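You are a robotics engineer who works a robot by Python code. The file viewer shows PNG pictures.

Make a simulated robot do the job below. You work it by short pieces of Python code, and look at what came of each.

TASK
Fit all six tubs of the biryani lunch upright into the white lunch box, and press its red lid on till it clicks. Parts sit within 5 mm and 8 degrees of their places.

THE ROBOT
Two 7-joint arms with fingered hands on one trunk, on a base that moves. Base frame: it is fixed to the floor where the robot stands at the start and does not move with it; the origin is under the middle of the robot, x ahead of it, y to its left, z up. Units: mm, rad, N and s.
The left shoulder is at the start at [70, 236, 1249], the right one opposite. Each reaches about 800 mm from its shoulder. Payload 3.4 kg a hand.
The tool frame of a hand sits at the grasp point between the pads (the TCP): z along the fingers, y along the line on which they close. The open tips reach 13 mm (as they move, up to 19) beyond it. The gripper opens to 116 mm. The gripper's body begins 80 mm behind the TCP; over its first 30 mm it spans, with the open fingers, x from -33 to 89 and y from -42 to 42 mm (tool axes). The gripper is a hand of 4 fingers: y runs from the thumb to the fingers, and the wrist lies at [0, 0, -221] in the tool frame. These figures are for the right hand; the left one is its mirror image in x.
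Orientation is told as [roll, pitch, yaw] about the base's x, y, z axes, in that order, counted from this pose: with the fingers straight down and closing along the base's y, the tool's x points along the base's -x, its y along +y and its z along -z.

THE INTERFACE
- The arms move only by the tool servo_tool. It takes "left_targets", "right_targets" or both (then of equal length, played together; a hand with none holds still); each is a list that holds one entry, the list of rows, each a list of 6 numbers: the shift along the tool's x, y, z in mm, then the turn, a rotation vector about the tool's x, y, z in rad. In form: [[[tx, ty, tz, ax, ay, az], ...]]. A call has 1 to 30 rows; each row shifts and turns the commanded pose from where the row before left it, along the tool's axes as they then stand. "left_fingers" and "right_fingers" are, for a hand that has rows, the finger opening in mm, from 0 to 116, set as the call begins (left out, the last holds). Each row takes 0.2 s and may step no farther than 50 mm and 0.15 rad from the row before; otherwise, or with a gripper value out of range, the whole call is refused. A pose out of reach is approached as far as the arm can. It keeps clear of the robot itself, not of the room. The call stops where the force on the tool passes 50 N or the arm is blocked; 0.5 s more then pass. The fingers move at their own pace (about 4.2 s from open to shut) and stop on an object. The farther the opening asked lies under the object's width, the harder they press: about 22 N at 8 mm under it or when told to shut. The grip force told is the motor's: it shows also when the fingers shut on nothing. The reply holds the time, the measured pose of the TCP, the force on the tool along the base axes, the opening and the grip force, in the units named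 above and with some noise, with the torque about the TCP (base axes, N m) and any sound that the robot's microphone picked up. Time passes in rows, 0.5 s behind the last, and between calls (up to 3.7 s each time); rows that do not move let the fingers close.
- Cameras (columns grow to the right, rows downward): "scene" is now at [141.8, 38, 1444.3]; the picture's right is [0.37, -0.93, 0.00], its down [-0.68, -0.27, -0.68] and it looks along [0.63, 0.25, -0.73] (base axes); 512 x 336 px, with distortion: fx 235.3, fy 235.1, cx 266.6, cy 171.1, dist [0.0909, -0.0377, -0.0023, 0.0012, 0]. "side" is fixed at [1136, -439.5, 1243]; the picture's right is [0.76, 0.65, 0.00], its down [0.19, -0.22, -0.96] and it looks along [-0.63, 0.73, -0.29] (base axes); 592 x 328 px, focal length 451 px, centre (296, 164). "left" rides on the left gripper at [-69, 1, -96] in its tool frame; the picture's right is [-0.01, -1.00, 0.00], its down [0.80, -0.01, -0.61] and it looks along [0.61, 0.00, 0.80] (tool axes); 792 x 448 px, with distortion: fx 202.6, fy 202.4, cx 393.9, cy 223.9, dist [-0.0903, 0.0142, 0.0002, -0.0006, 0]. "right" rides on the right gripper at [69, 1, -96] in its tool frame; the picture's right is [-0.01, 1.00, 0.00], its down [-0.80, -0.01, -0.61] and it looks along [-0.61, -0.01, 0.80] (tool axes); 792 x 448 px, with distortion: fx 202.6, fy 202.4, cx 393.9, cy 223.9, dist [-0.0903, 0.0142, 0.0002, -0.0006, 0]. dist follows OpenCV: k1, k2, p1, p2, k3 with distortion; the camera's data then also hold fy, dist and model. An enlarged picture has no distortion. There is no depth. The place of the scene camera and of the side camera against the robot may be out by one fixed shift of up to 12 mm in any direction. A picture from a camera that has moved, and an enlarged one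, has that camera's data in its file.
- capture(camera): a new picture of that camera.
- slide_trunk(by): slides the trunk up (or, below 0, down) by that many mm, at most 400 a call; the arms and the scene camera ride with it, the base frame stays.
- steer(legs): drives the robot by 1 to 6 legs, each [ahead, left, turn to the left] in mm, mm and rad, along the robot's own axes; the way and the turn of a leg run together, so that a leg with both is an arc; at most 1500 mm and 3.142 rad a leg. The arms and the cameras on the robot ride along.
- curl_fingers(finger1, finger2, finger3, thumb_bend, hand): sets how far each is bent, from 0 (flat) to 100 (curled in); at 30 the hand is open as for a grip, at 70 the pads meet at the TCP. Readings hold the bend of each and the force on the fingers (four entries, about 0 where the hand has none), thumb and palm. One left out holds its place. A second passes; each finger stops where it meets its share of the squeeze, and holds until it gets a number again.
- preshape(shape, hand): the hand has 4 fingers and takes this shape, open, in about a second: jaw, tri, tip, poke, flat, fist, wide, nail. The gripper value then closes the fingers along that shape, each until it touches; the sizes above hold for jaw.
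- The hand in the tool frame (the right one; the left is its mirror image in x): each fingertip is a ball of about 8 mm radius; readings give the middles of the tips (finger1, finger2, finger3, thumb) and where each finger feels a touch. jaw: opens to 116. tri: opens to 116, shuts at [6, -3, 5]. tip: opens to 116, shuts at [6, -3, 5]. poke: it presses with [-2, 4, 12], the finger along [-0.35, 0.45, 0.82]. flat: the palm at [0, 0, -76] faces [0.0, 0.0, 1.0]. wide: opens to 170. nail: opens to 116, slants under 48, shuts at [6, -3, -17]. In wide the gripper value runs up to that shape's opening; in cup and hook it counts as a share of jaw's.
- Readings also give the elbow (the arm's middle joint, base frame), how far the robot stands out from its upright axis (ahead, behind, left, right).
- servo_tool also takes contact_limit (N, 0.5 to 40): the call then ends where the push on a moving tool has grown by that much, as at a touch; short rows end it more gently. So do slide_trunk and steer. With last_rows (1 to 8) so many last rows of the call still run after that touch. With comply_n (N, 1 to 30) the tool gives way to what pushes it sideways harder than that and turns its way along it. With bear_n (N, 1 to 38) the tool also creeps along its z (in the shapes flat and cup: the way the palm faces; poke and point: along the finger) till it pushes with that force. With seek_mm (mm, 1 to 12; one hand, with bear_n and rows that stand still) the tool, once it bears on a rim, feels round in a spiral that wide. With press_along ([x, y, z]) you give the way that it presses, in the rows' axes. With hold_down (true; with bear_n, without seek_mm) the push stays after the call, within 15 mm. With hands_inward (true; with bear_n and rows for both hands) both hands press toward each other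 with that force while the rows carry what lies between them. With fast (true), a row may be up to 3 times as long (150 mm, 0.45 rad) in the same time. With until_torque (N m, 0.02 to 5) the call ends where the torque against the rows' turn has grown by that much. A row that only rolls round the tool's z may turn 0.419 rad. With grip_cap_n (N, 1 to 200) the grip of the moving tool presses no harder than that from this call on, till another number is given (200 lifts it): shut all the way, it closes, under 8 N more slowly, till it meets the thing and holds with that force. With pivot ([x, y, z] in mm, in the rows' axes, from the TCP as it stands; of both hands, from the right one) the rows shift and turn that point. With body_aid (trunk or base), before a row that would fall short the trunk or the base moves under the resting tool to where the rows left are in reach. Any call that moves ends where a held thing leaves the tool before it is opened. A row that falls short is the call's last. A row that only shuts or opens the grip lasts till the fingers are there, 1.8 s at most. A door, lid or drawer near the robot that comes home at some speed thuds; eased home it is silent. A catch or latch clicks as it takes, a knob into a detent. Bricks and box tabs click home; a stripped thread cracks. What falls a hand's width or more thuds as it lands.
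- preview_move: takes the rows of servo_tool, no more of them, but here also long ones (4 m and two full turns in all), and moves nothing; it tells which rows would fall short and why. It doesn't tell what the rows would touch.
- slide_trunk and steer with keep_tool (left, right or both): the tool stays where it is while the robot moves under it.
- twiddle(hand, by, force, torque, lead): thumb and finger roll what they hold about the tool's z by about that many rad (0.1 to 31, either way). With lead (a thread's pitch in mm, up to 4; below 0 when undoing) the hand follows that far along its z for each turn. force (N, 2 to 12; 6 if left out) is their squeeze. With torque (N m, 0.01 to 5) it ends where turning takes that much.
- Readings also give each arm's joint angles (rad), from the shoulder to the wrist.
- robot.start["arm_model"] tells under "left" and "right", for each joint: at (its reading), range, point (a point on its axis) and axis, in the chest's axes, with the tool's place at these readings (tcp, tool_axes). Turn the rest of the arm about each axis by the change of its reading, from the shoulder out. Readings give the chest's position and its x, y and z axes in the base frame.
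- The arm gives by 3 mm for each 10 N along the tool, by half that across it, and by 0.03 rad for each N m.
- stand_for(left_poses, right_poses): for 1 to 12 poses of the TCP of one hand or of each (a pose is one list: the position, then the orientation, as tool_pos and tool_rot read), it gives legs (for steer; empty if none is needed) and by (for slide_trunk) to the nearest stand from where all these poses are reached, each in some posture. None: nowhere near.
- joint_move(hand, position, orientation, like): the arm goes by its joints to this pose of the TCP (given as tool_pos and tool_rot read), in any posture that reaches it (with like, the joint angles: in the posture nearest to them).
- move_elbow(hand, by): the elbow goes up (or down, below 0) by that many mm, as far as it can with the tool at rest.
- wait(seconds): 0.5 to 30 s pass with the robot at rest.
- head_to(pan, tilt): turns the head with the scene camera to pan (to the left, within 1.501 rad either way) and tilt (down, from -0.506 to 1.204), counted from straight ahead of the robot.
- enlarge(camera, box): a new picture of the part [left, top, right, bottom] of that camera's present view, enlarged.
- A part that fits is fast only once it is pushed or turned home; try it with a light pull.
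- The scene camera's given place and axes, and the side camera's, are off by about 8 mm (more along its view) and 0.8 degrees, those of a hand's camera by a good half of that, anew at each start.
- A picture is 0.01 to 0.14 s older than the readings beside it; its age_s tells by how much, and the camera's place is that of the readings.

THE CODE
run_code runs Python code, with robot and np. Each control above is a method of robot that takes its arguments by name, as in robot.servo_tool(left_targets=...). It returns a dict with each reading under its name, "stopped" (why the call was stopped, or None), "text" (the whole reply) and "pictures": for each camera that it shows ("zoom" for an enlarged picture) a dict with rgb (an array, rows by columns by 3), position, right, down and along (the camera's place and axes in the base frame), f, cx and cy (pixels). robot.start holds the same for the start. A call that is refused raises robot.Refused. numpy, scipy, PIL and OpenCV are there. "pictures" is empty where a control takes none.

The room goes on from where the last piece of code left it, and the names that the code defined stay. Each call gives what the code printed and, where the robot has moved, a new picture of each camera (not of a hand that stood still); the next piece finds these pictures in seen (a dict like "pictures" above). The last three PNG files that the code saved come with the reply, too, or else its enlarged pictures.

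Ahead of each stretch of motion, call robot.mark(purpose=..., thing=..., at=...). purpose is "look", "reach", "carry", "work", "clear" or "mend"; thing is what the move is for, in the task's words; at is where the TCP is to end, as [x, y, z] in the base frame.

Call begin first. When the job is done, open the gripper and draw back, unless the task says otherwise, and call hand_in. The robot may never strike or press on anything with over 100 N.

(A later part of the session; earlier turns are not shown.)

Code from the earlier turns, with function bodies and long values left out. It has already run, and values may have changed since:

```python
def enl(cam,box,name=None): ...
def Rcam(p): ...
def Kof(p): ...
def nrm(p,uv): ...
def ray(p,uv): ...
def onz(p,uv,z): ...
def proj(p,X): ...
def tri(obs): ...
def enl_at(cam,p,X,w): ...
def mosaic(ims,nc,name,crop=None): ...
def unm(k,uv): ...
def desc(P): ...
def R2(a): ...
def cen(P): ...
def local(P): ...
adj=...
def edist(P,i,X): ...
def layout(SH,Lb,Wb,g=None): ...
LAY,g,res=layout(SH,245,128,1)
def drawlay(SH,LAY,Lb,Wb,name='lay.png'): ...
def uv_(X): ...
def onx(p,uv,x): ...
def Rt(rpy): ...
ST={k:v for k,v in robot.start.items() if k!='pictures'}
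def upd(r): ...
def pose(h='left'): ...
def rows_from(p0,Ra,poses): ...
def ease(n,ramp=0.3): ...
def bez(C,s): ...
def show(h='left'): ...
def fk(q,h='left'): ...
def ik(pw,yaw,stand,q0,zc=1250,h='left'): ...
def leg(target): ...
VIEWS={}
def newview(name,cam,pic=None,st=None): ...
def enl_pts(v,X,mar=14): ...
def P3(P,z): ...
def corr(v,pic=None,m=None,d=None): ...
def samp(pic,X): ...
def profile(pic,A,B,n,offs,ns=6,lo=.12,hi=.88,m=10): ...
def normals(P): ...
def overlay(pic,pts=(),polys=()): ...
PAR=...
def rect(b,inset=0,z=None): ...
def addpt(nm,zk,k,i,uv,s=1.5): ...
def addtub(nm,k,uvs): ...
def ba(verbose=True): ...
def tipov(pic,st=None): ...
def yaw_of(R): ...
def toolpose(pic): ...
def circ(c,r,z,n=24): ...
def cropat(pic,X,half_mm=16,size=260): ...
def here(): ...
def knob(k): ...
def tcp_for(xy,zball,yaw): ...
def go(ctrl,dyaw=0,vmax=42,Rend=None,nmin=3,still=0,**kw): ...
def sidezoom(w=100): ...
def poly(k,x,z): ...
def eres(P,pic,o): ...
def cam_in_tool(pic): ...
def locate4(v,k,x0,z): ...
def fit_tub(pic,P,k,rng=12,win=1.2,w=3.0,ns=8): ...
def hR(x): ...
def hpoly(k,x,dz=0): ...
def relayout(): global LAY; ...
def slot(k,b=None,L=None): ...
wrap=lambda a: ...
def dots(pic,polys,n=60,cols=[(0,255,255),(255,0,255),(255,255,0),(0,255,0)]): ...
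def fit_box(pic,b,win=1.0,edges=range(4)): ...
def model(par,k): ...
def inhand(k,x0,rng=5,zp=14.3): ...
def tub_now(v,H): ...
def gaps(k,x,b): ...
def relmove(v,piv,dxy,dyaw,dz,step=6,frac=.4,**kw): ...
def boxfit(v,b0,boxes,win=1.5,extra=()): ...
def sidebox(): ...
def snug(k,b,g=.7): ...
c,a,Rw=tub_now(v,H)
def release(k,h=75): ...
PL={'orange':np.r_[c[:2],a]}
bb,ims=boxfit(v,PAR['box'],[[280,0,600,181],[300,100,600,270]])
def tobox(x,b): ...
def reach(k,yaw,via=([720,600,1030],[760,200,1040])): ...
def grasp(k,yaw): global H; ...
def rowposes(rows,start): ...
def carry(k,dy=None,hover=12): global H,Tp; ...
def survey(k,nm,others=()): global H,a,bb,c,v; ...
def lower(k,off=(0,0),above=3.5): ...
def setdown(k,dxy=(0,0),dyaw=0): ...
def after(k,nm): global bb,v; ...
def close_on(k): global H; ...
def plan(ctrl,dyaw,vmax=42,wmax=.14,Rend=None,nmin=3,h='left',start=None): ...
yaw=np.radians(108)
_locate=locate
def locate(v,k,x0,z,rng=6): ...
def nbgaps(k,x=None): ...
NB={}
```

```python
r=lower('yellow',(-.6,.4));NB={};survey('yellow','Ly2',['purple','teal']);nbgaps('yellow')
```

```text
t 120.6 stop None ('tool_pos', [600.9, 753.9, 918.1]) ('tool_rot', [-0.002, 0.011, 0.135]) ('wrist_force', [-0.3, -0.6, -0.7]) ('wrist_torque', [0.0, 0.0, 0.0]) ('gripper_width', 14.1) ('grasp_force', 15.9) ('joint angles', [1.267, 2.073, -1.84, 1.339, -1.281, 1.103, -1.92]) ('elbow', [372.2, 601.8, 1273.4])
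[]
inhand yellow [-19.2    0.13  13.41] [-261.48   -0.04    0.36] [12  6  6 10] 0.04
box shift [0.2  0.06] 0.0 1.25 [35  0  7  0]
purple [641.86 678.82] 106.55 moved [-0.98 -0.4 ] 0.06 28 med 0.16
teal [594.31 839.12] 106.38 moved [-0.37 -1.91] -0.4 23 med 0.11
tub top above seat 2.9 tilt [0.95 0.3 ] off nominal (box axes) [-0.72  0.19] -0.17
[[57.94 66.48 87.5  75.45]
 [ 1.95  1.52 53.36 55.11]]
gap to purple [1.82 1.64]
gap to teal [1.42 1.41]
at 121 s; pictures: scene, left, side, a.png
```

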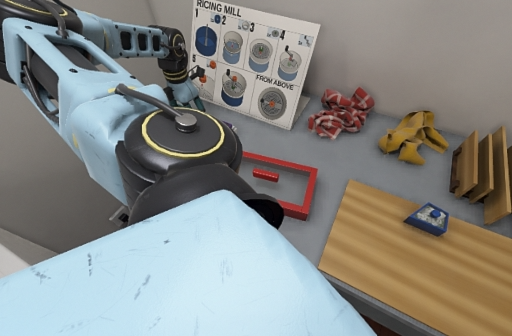

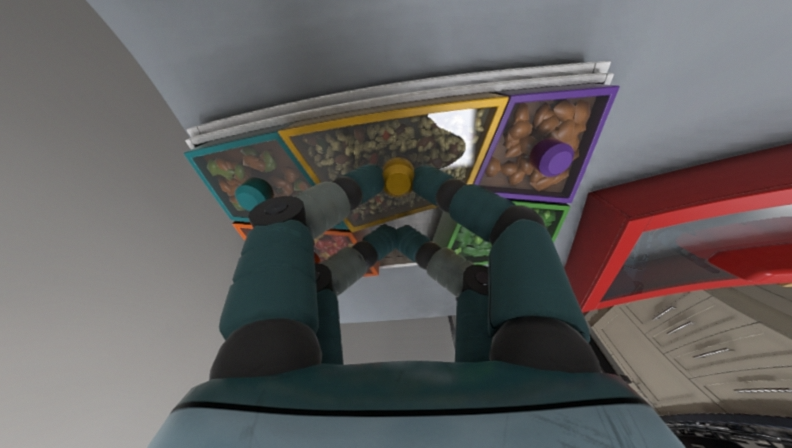

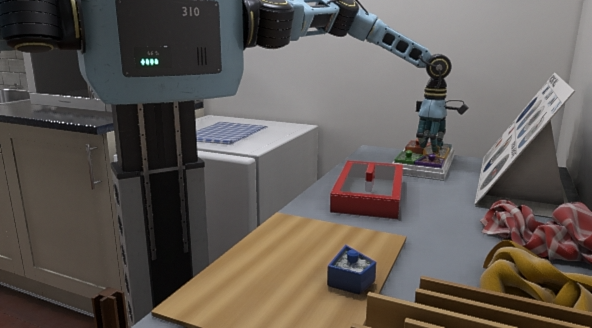

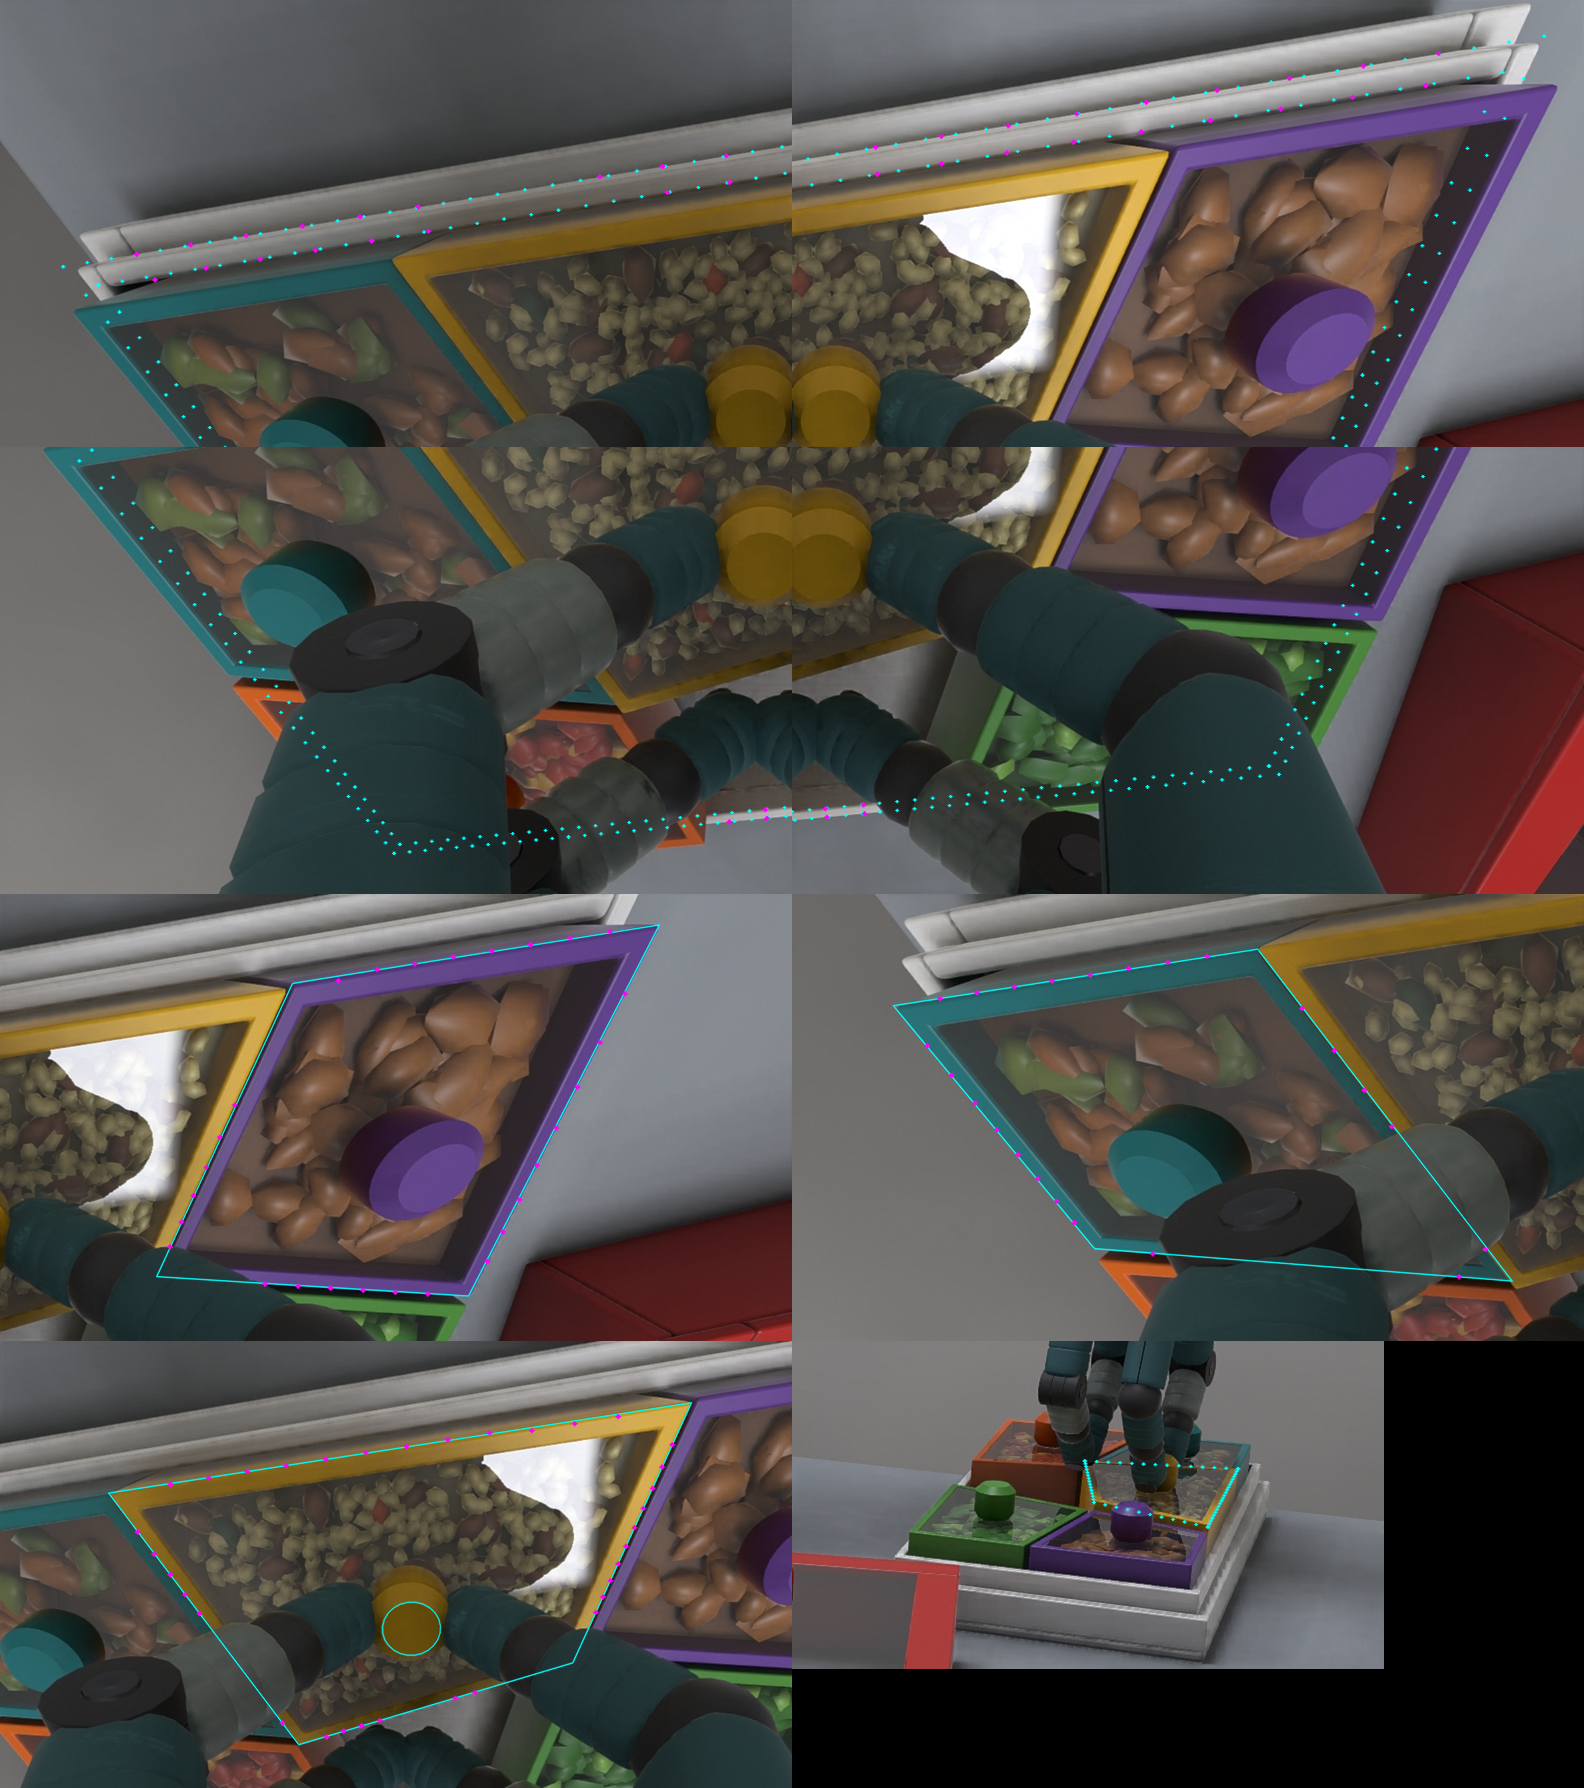

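```python
if setdown('yellow',(0,-1.2),np.radians(.15)):
    release('yellow');after('yellow','Ly3')
    print('blue at nominal');nbgaps('blue',slot('blue',bb))
```

```text
t 122.3 stop stopped in row 5 (left hand): the force on the tool changed by as much as was asked; the commanded pose now lies on the row's line, as far along as the tool got ('tool_pos', [602.2, 752.4, 915.9]) ('tool_rot', [0.0, 0.009, 0.135]) ('wrist_force', [-1.6, -0.5, -0.1]) ('wrist_torque', [-0.01, 0.01, -0.05]) ('gripper_width', 14.1) ('grasp_force', 16.2) ('joint angles', [1.267, 2.063, -1.848, 1.332, -1.276, 1.093, -1.92]) ('elbow', [374.0, 602.3, 1273.6])
["stopped in row 5 (left hand): the force on the tool changed by as much as was asked; the commanded pose now lies on the row's line, as far along as the tool got"]
tub top 902.4859498585146 901.267980390307
t 125.5 stop None ('tool_pos', [599.7, 753.1, 989.9]) ('tool_rot', [0.0, 0.009, 0.135]) ('wrist_force', [-0.5, 0.1, -0.8]) ('wrist_torque', [0.03, -0.01, 0.02]) ('gripper_width', 40.1) ('grasp_force', 0.1) ('joint angles', [1.183, 2.169, -1.602, 1.412, -1.292, 1.271, -1.899]) ('elbow', [353.9, 595.6, 1295.7])
box shift [0.01 0.  ] -0.03 1.23 [28  0 14  0]
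orange [536.14 814.59] -73.45 moved [-0.13 -1.14] -0.16 17 med 0.07
   off nominal [0.33 1.36] -0.04
purple [641.54 678.2 ] 106.79 moved [-1.06 -0.93] 0.33 32 med 0.07
   off nominal [-1.49  0.18] 0.24
green [579.3  668.96] 286.33 moved [-0.16 -1.16] -0.33 23 med 0.08
   off nominal [-2.16  0.79] -0.14
teal [594.37 839.05] 106.52 moved [-0.17 -1.92] -0.23 27 med 0.07
   off nominal [-1.19  0.41] -0.06
yellow [619.3  756.42] 106.56 moved [ 1.41 -1.27] 0.07 32 med 0.05
   off nominal [-1.62 -0.99] 0.07
blue at nominal
gap to orange [2.09 2.35]
gap to green [3.79 3.98]
gap to yellow [2.3  2.03]
at 125 s; pictures: scene, left, side, a.png
```

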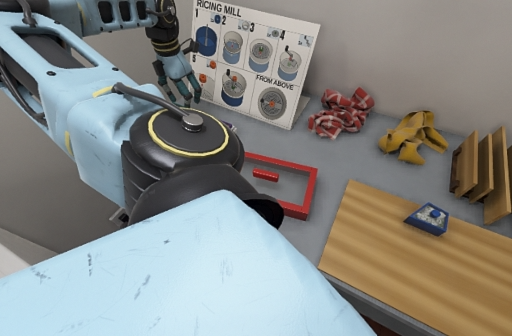

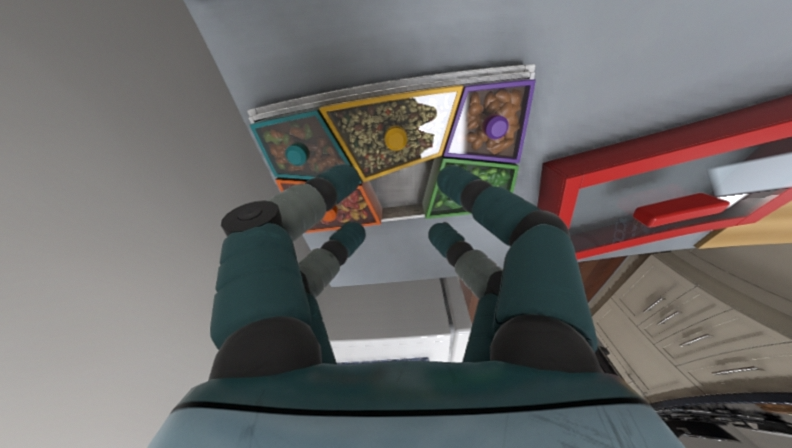

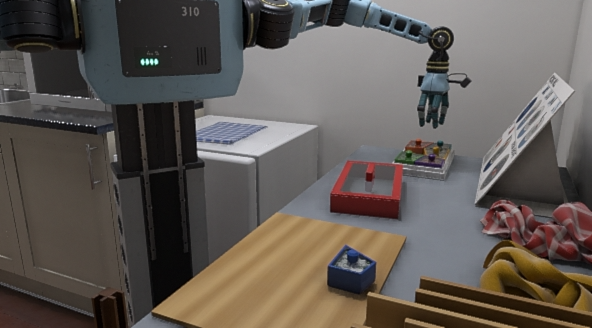

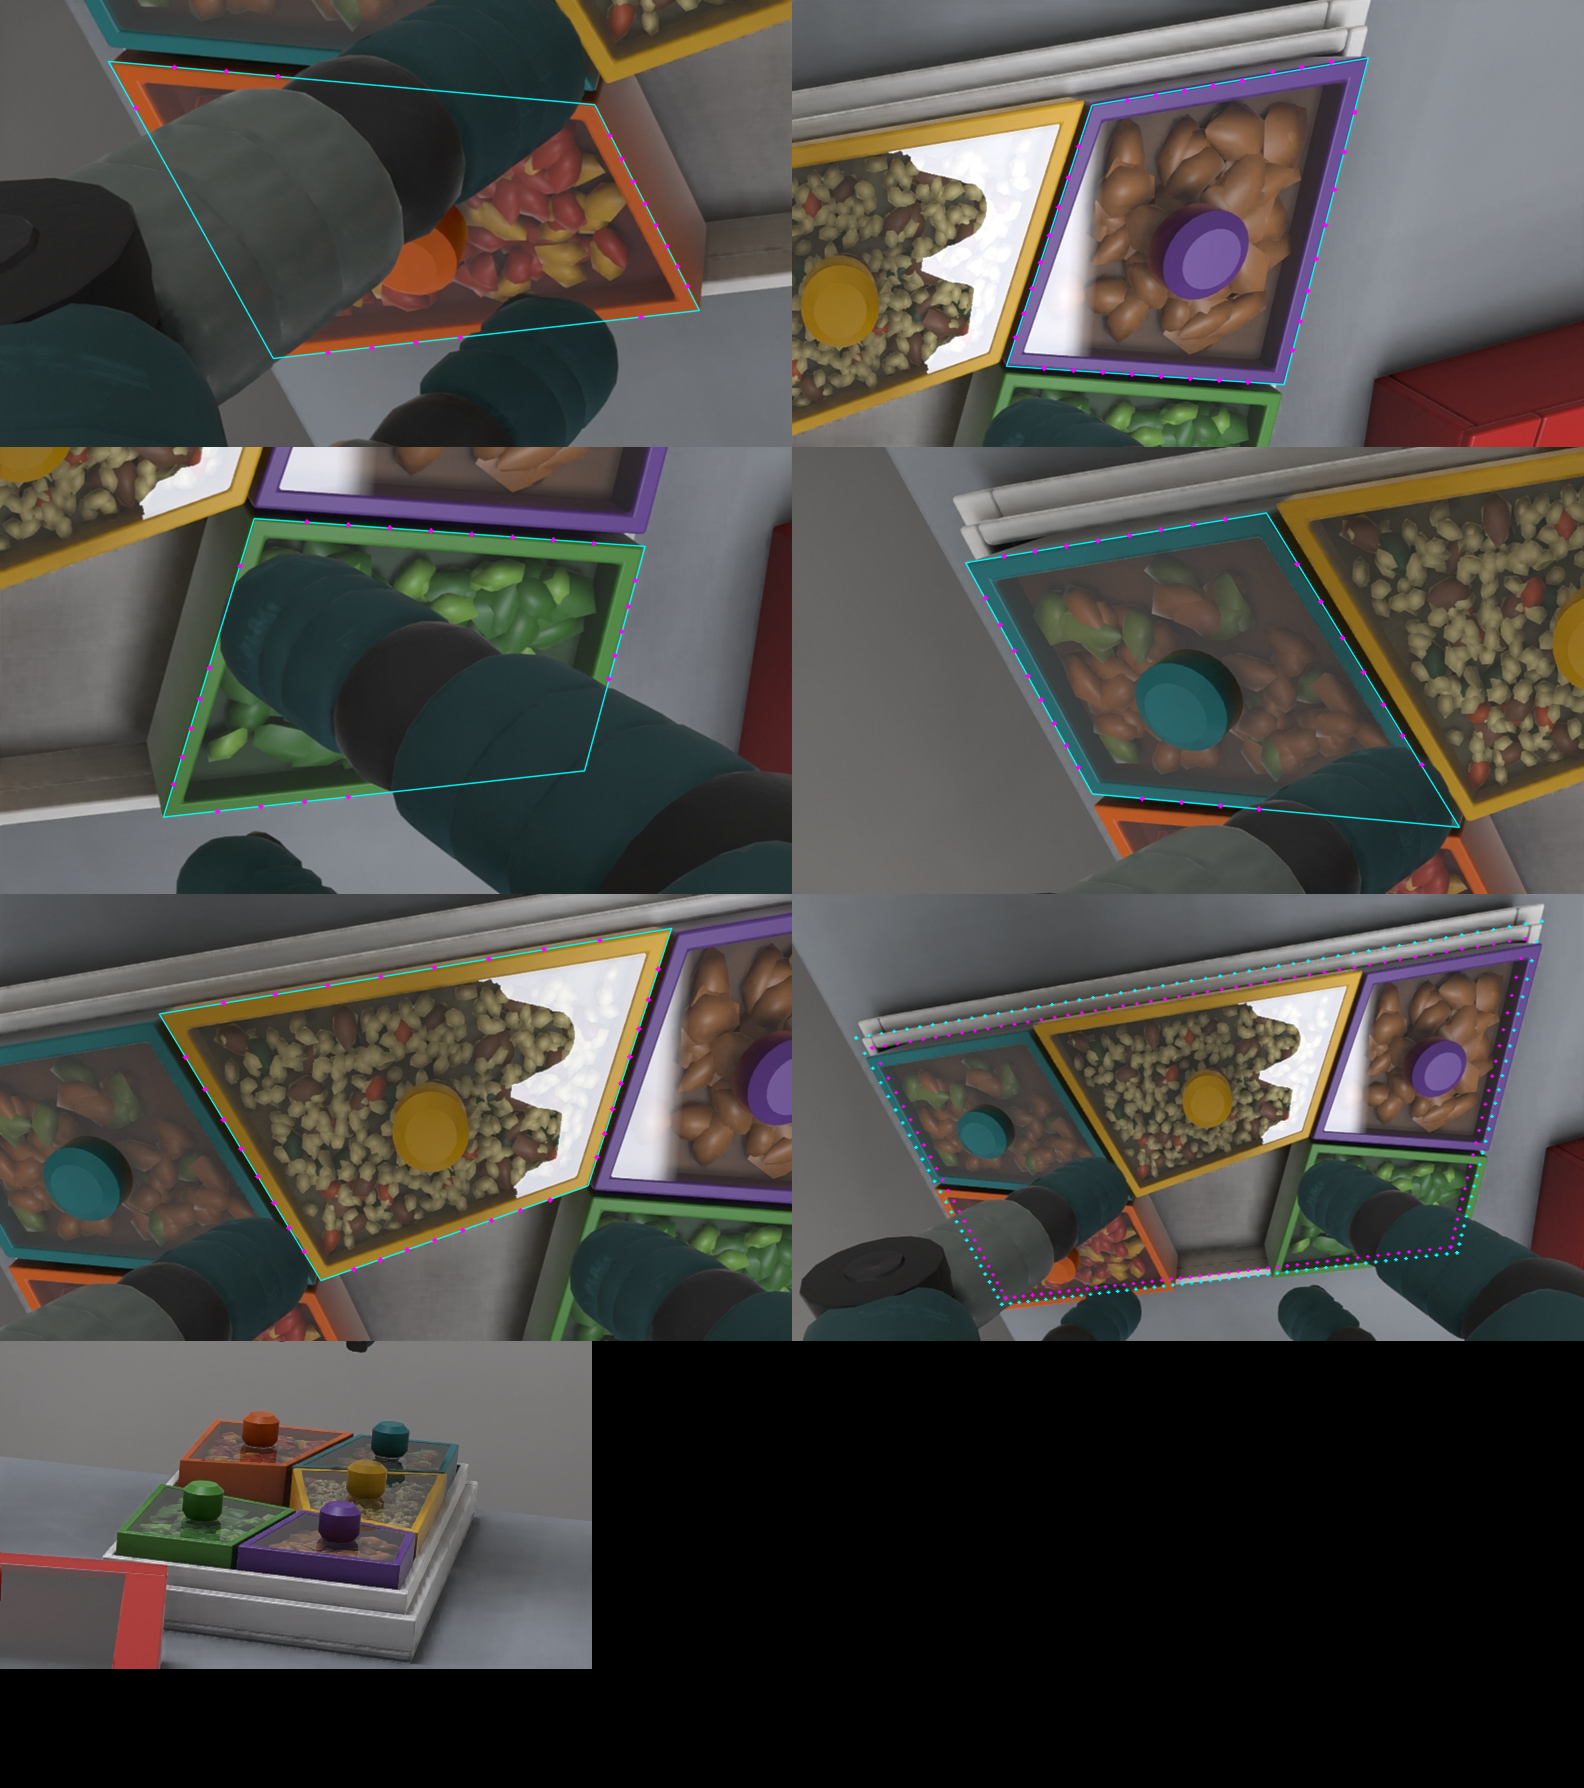

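```python
PL['yellow'][:2]=LAY['yellow'][:2]+[-.7,-1.1];PL['teal'][:2]=LAY['teal'][:2]+[.2,-.1]
yaw=np.radians(-80);reach('blue',yaw,via=([700,560,1015],[770,250,1025]))
grasp('blue',yaw)
```

```text
t 130.4 stop None ('tool_pos', [797.0, 93.9, 944.4]) ('tool_rot', [0.002, 0.003, -1.391]) ('wrist_force', [0.1, 1.1, 0.1]) ('wrist_torque', [0.01, 0.04, 0.01]) ('gripper_width', 40.1) ('grasp_force', 0.1) ('joint angles', [1.25, 0.553, -1.354, 1.408, -1.85, 1.569, -1.796]) ('elbow', [646.6, 362.3, 1176.2])
22 rows ["left joints allow a turn about the tool's z of: [1.222, -5.061]"]
blue [794.72  75.14] 92.32 moved [-1.06 -1.23] 0.03 29 med 0.17
[794.98  75.62   1.61 904.15]
t 132.9 stop None ('tool_pos', [792.7, 97.6, 921.1]) ('tool_rot', [0.003, 0.001, -1.394]) ('wrist_force', [-0.7, -0.1, 1.1]) ('wrist_torque', [-0.02, 0.0, 0.01]) ('gripper_width', 40.1) ('grasp_force', 0.0) ('joint angles', [1.213, 0.564, -1.374, 1.419, -1.873, 1.524, -1.796]) ('elbow', [647.2, 365.0, 1166.5])
7 rows ["left joints allow a turn about the tool's z of: [1.222, -5.236]"]
blue [794.65  75.52] 92.51 moved [-0.08  0.38] 0.18 26 med 0.18
knob in tool [-22.     0.58  15.44] 904.1383401405026
NOT closing
at 133 s; pictures: scene, left, side, a.png
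```

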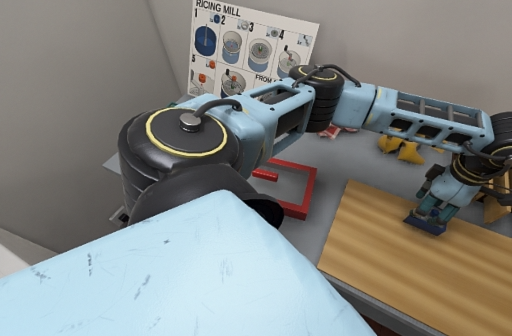

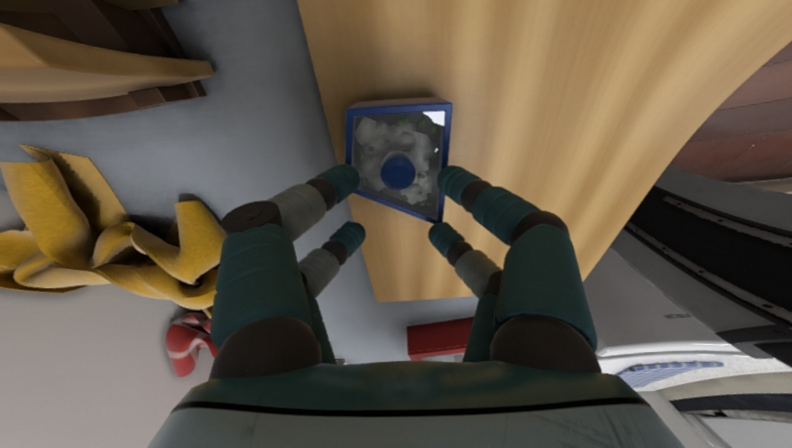

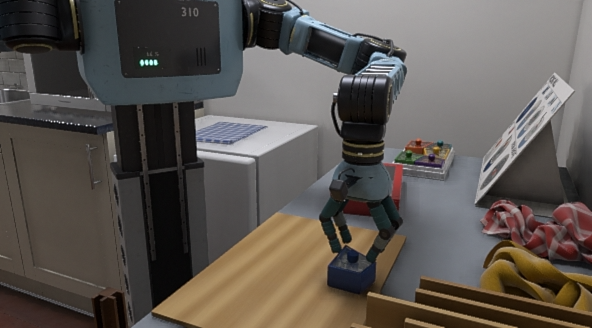

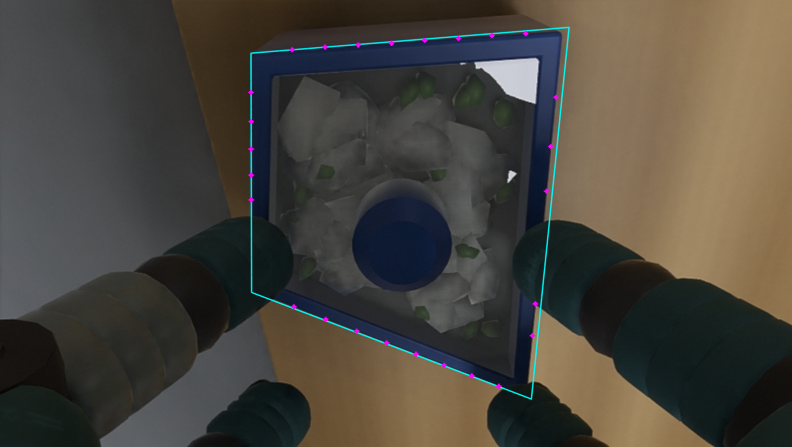

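```python
upd(robot.servo_tool(left_targets=[[[-2.8,.4,.8,0,0,0]]]))
close_on('blue')
```

```text
blue [795.7  76.1] 91.87 moved [0.97 0.96] -0.45 24 med 0.11
knob in tool [-18.78   0.74  15.31] 905.0706158141924
t 135.0 stop None ('tool_pos', [793.4, 94.2, 918.8]) ('tool_rot', [0.003, 0.001, -1.395]) ('wrist_force', [-0.2, -0.5, 0.6]) ('wrist_torque', [0.01, 0.0, -0.01]) ('gripper_width', 12.4) ('grasp_force', 13.4) ('joint angles', [1.211, 0.55, -1.375, 1.4, -1.876, 1.52, -1.801]) ('elbow', [646.4, 361.5, 1167.2])
{'finger forces': [12.2, 0.1, 0.0, 0.1, 12.2, 0.0], 'touch': [[-18.7, 11.1, 4.1], None, None, [-18.6, -6.8, 3.9]]}
inhand blue [-18.7    1.56  13.86] [171.07   0.16   0.84] [ 8  6  6 12] 0.01
at 135 s; pictures: scene, left, side, a.png
```

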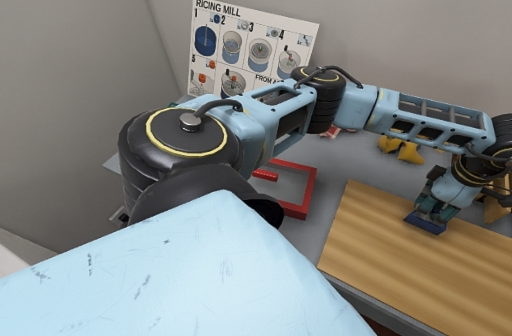

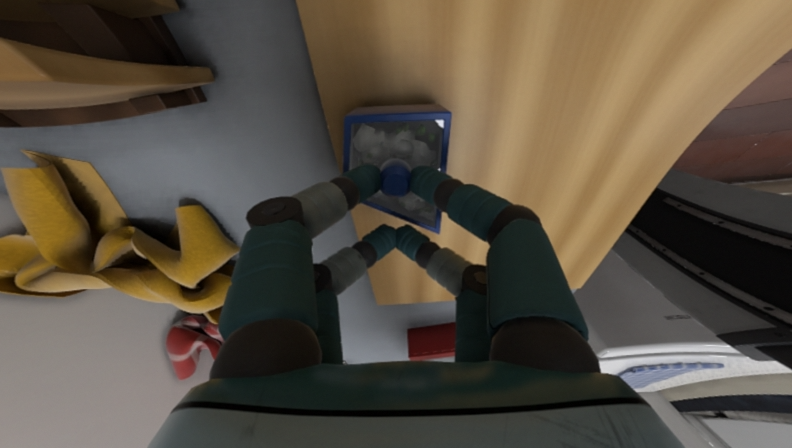

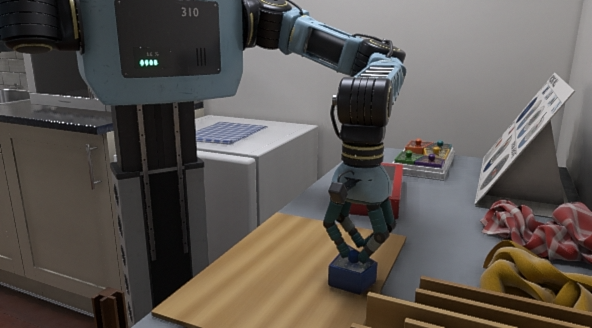

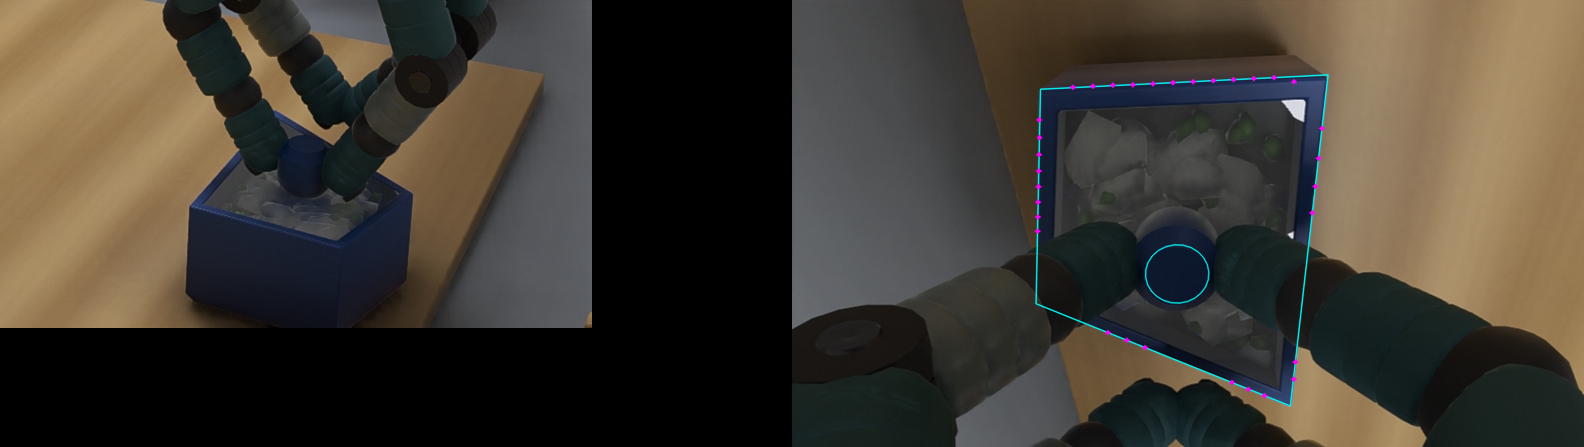

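```python
carry('blue',np.radians(195));NB={};survey('blue','Lb1',['orange','yellow','green']);nbgaps('blue');print('at nominal');nbgaps('blue',slot('blue',bb))
```

```text
30 [(0, 923), (0, 931), (0, 944), (2, 962), (8, 982), (27, 1000), (56, 1011), (89, 1016)] [(83, 1023), (52, 1020), (26, 1014), (8, 1003), (1, 987), (0, 974), (0, 966), (0, 962)]
t 142.2 stop None ('tool_pos', [569.7, 726.8, 960.5]) ('tool_rot', [-0.002, 0.003, 2.014]) ('wrist_force', [-0.1, -0.5, -0.7]) ('wrist_torque', [0.0, 0.0, -0.01]) ('gripper_width', 11.0) ('grasp_force', 7.4) ('joint angles', [1.157, 2.279, -1.703, 1.609, -1.29, 1.121, 0.03]) ('elbow', [327.2, 589.7, 1306.8])
inhand blue [-18.74   1.6   14.61] [171.16  -0.38  -0.15] [ 8 10  8 12] 0.03
box shift [0. 0.] 0.0 0.0 [0 0 0 0]
orange [537.04 815.83] -73.4 moved [0.82 0.14] -0.14 17 med 0.02
yellow [619.99 757.91] 106.59 moved [0.86 0.57] -0.01 14 med 0.0
green [580.24 670.62] 286.36 moved [0.74 0.5 ] -0.34 9 med 0.03
tub top above seat 44.1 tilt [0.06 0.17] off nominal (box axes) [ 1.75 -3.  ] 0.19
[[96.81 97.92 78.7  85.72]
 [ 4.47  4.54 53.52 54.96]]
gap to orange [1.59 1.99]
gap to green [4.57 5.  ]
gap to yellow [0.17 0.15]
at nominal
gap to orange [2.77 3.01]
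gap to green [2.12 2.32]
gap to yellow [3.63 3.37]
at 142 s; pictures: scene, left, side
```

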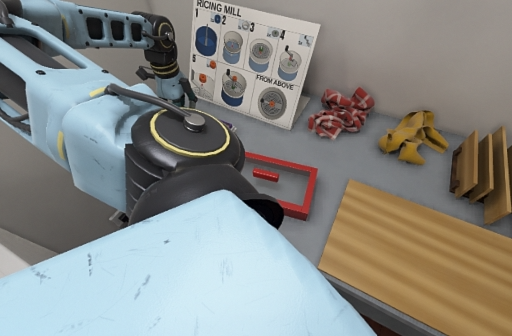

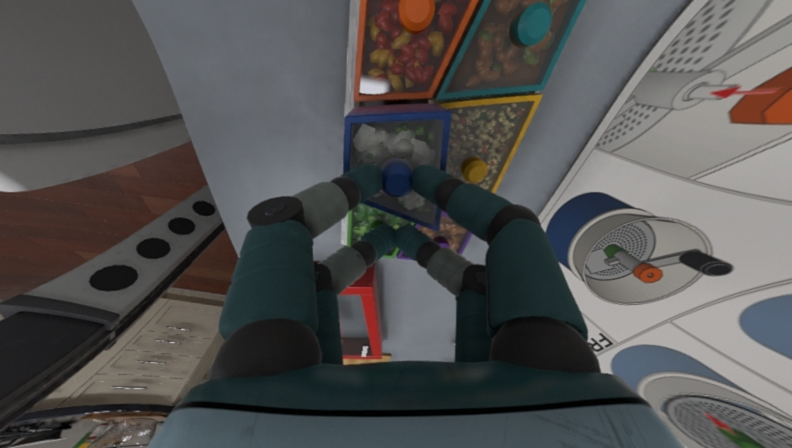

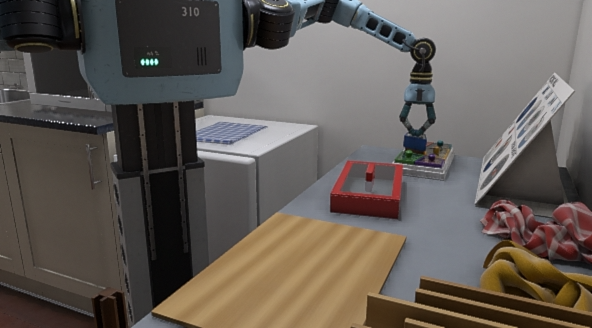

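```python
print(ST['left_finger forces'],ST['left_fingertips'])
r=lower('blue',(.3,-1.4));NB={};survey('blue','Lb2',['orange','yellow','green']);nbgaps('blue')
mosaic([enl('left',[280,80,540,250])['rgb'],sidebox()['rgb']],2,'b.png')
```

```text
[7.9, 0.0, 0.1, 0.0, 7.8, 0.0] [[-19.6, 14.9, 4.1], [19.3, 7.3, 2.4], [18.3, -6.4, 1.7], [-18.3, -13.5, 4.8]]
t 144.5 stop None ('tool_pos', [568.8, 725.2, 920.5]) ('tool_rot', [-0.002, 0.003, 2.014]) ('wrist_force', [-0.1, -0.2, -1.2]) ('wrist_torque', [0.0, 0.01, 0.03]) ('gripper_width', 10.9) ('grasp_force', 6.5) ('joint angles', [1.173, 2.215, -1.82, 1.576, -1.292, 1.011, 0.03]) ('elbow', [338.9, 595.4, 1295.9])
[]
inhand blue [-18.79   1.58  14.07] [171.2   -0.24   0.06] [ 3  8  6 12] 0.01
box shift [0. 0.] 0.0 0.0 [0 0 0 0]
orange [534.89 817.52] -73.87 moved [-1.33  1.83] -0.61 15 med 0.12
yellow [617.87 759.08] 106.18 moved [-1.27  1.74] -0.41 24 med 0.14
green [578.6  670.76] 287.06 moved [-0.9   0.65] 0.37 20 med 0.12
tub top above seat 4.8 tilt [-0.12  0.37] off nominal (box axes) [ 2.26 -0.7 ] 0.23
[[96.33 98.4  79.24 85.19]
 [ 2.14  2.26 55.79 52.63]]
gap to orange [2.99 3.86]
gap to green [4.76 4.39]
gap to yellow [0.76 1.35]
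at 145 s; pictures: scene, left, side, b.png
```

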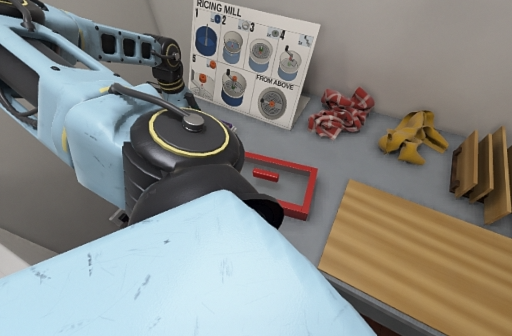

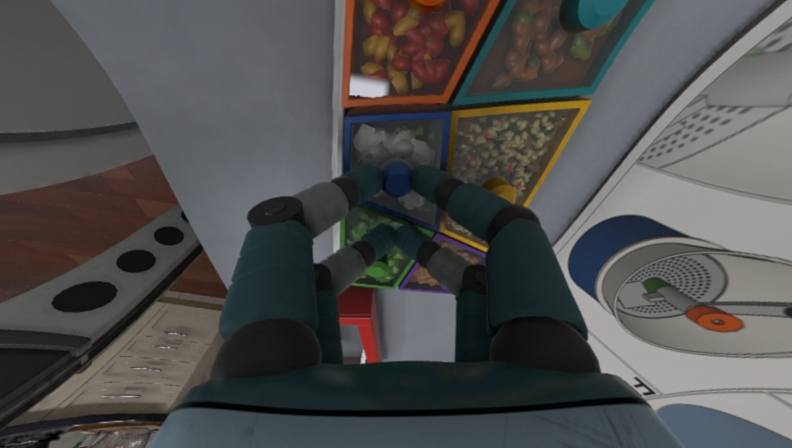

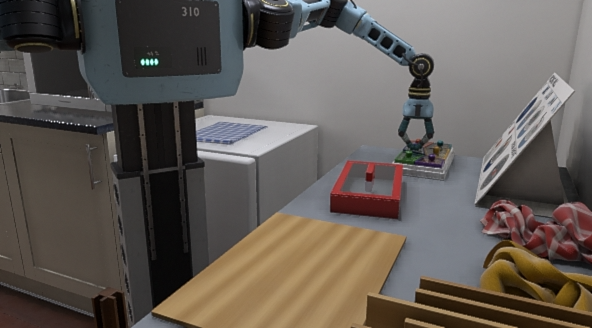

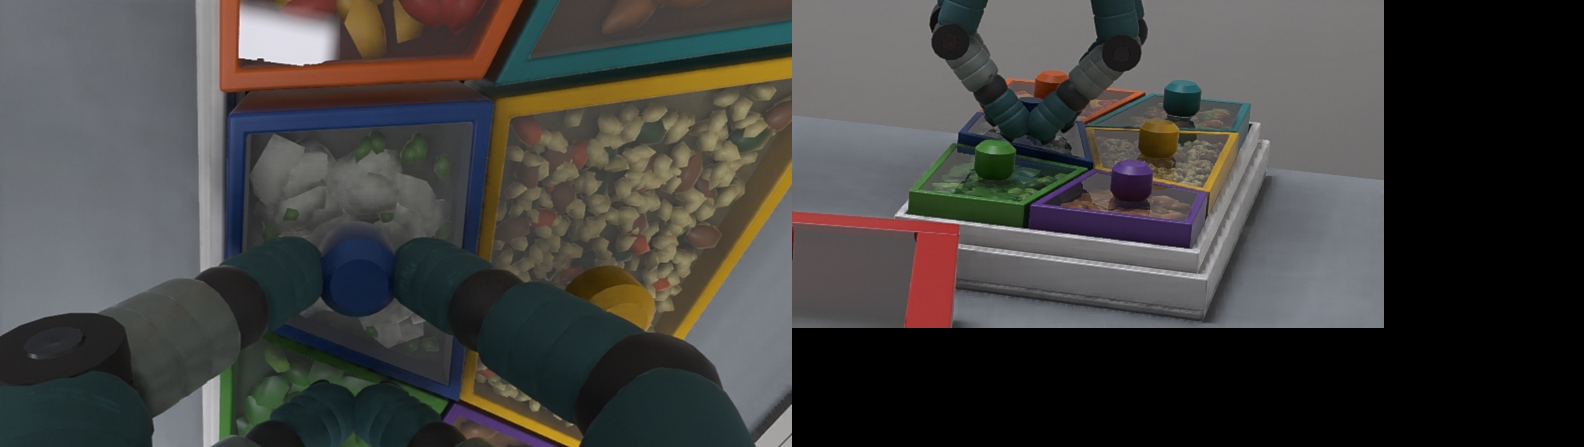

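```python
if setdown('blue',(-.3,.7)):
    release('blue');after('blue','Lb3')
    s=newview('S20','scene');s['d']=VIEWS['S2']['d'];s['z']['lid']=enl('scene',[232,150,332,225]);s['z']['h']=enl('scene',[225,148,311,204])
    rr=newview('R20','right');rr['d']=VIEWS['R2']['d'];rr['z']['lid']=enl('right',[660,95,792,185])
    mosaic([dots(corr(w,w['z'][k]),[model(PAR,'lid')]) for w,k in((s,'h'),(VIEWS['D0'],'lid'),(VIEWS['L6'],'lid'),(VIEWS['L1'],'lid'))],2,'b.png')
```

```text
t 146.4 stop stopped in row 6 (left hand): the force on the tool changed by as much as was asked; the commanded pose now lies on the row's line, as far along as the tool got ('tool_pos', [567.4, 724.4, 916.4]) ('tool_rot', [-0.002, 0.002, 2.015]) ('wrist_force', [-0.7, 0.0, 1.8]) ('wrist_torque', [0.06, 0.0, 0.02]) ('gripper_width', 10.8) ('grasp_force', 7.6) ('joint angles', [1.173, 2.211, -1.834, 1.578, -1.292, 0.995, 0.033]) ('elbow', [340.5, 594.9, 1296.9])
["stopped in row 6 (left hand): the force on the tool changed by as much as was asked; the commanded pose now lies on the row's line, as far along as the tool got"]
tub top 902.3306205452125 901.267980390307
t 149.5 stop None ('tool_pos', [568.6, 722.9, 988.8]) ('tool_rot', [-0.003, 0.003, 2.008]) ('wrist_force', [0.1, 0.9, -0.2]) ('wrist_torque', [0.0, 0.01, 0.04]) ('gripper_width', 40.0) ('grasp_force', 0.0) ('joint angles', [1.094, 2.327, -1.614, 1.649, -1.255, 1.159, 0.024]) ('elbow', [318.4, 583.6, 1322.0])
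box shift [-0.36 -0.11] -0.01 0.01 [0 0 2 0]
orange [535.77 815.31] -73.7 moved [-0.09 -0.28] -0.43 18 med 0.19
   off nominal [1.13 1.08] -0.31
purple [642.15 678.27] 106.51 moved [-0.11 -0.77] 0.03 23 med 0.18
   off nominal [-1.61 -0.77] -0.06
green [579.63 669.67] 286.26 moved [ 0.5  -0.34] -0.43 29 med 0.16
   off nominal [-1.57 -0.08] -0.24
teal [594.39 840.26] 106.41 moved [ 0.34 -0.16] -0.37 20 med 0.16
   off nominal [-0.05 -0.38] -0.19
yellow [618.95 757.46] 106.59 moved [0.18 0.22] 0.01 24 med 0.1
   off nominal [-0.54 -1.34] 0.08
blue [558.35 740.8 ] 286.51 moved [ 0.4  -0.33] 0.04 24 med 0.12
   off nominal [-0.43 -0.29] 0.04
at 150 s; pictures: scene, left, side, a.png, b.png
```

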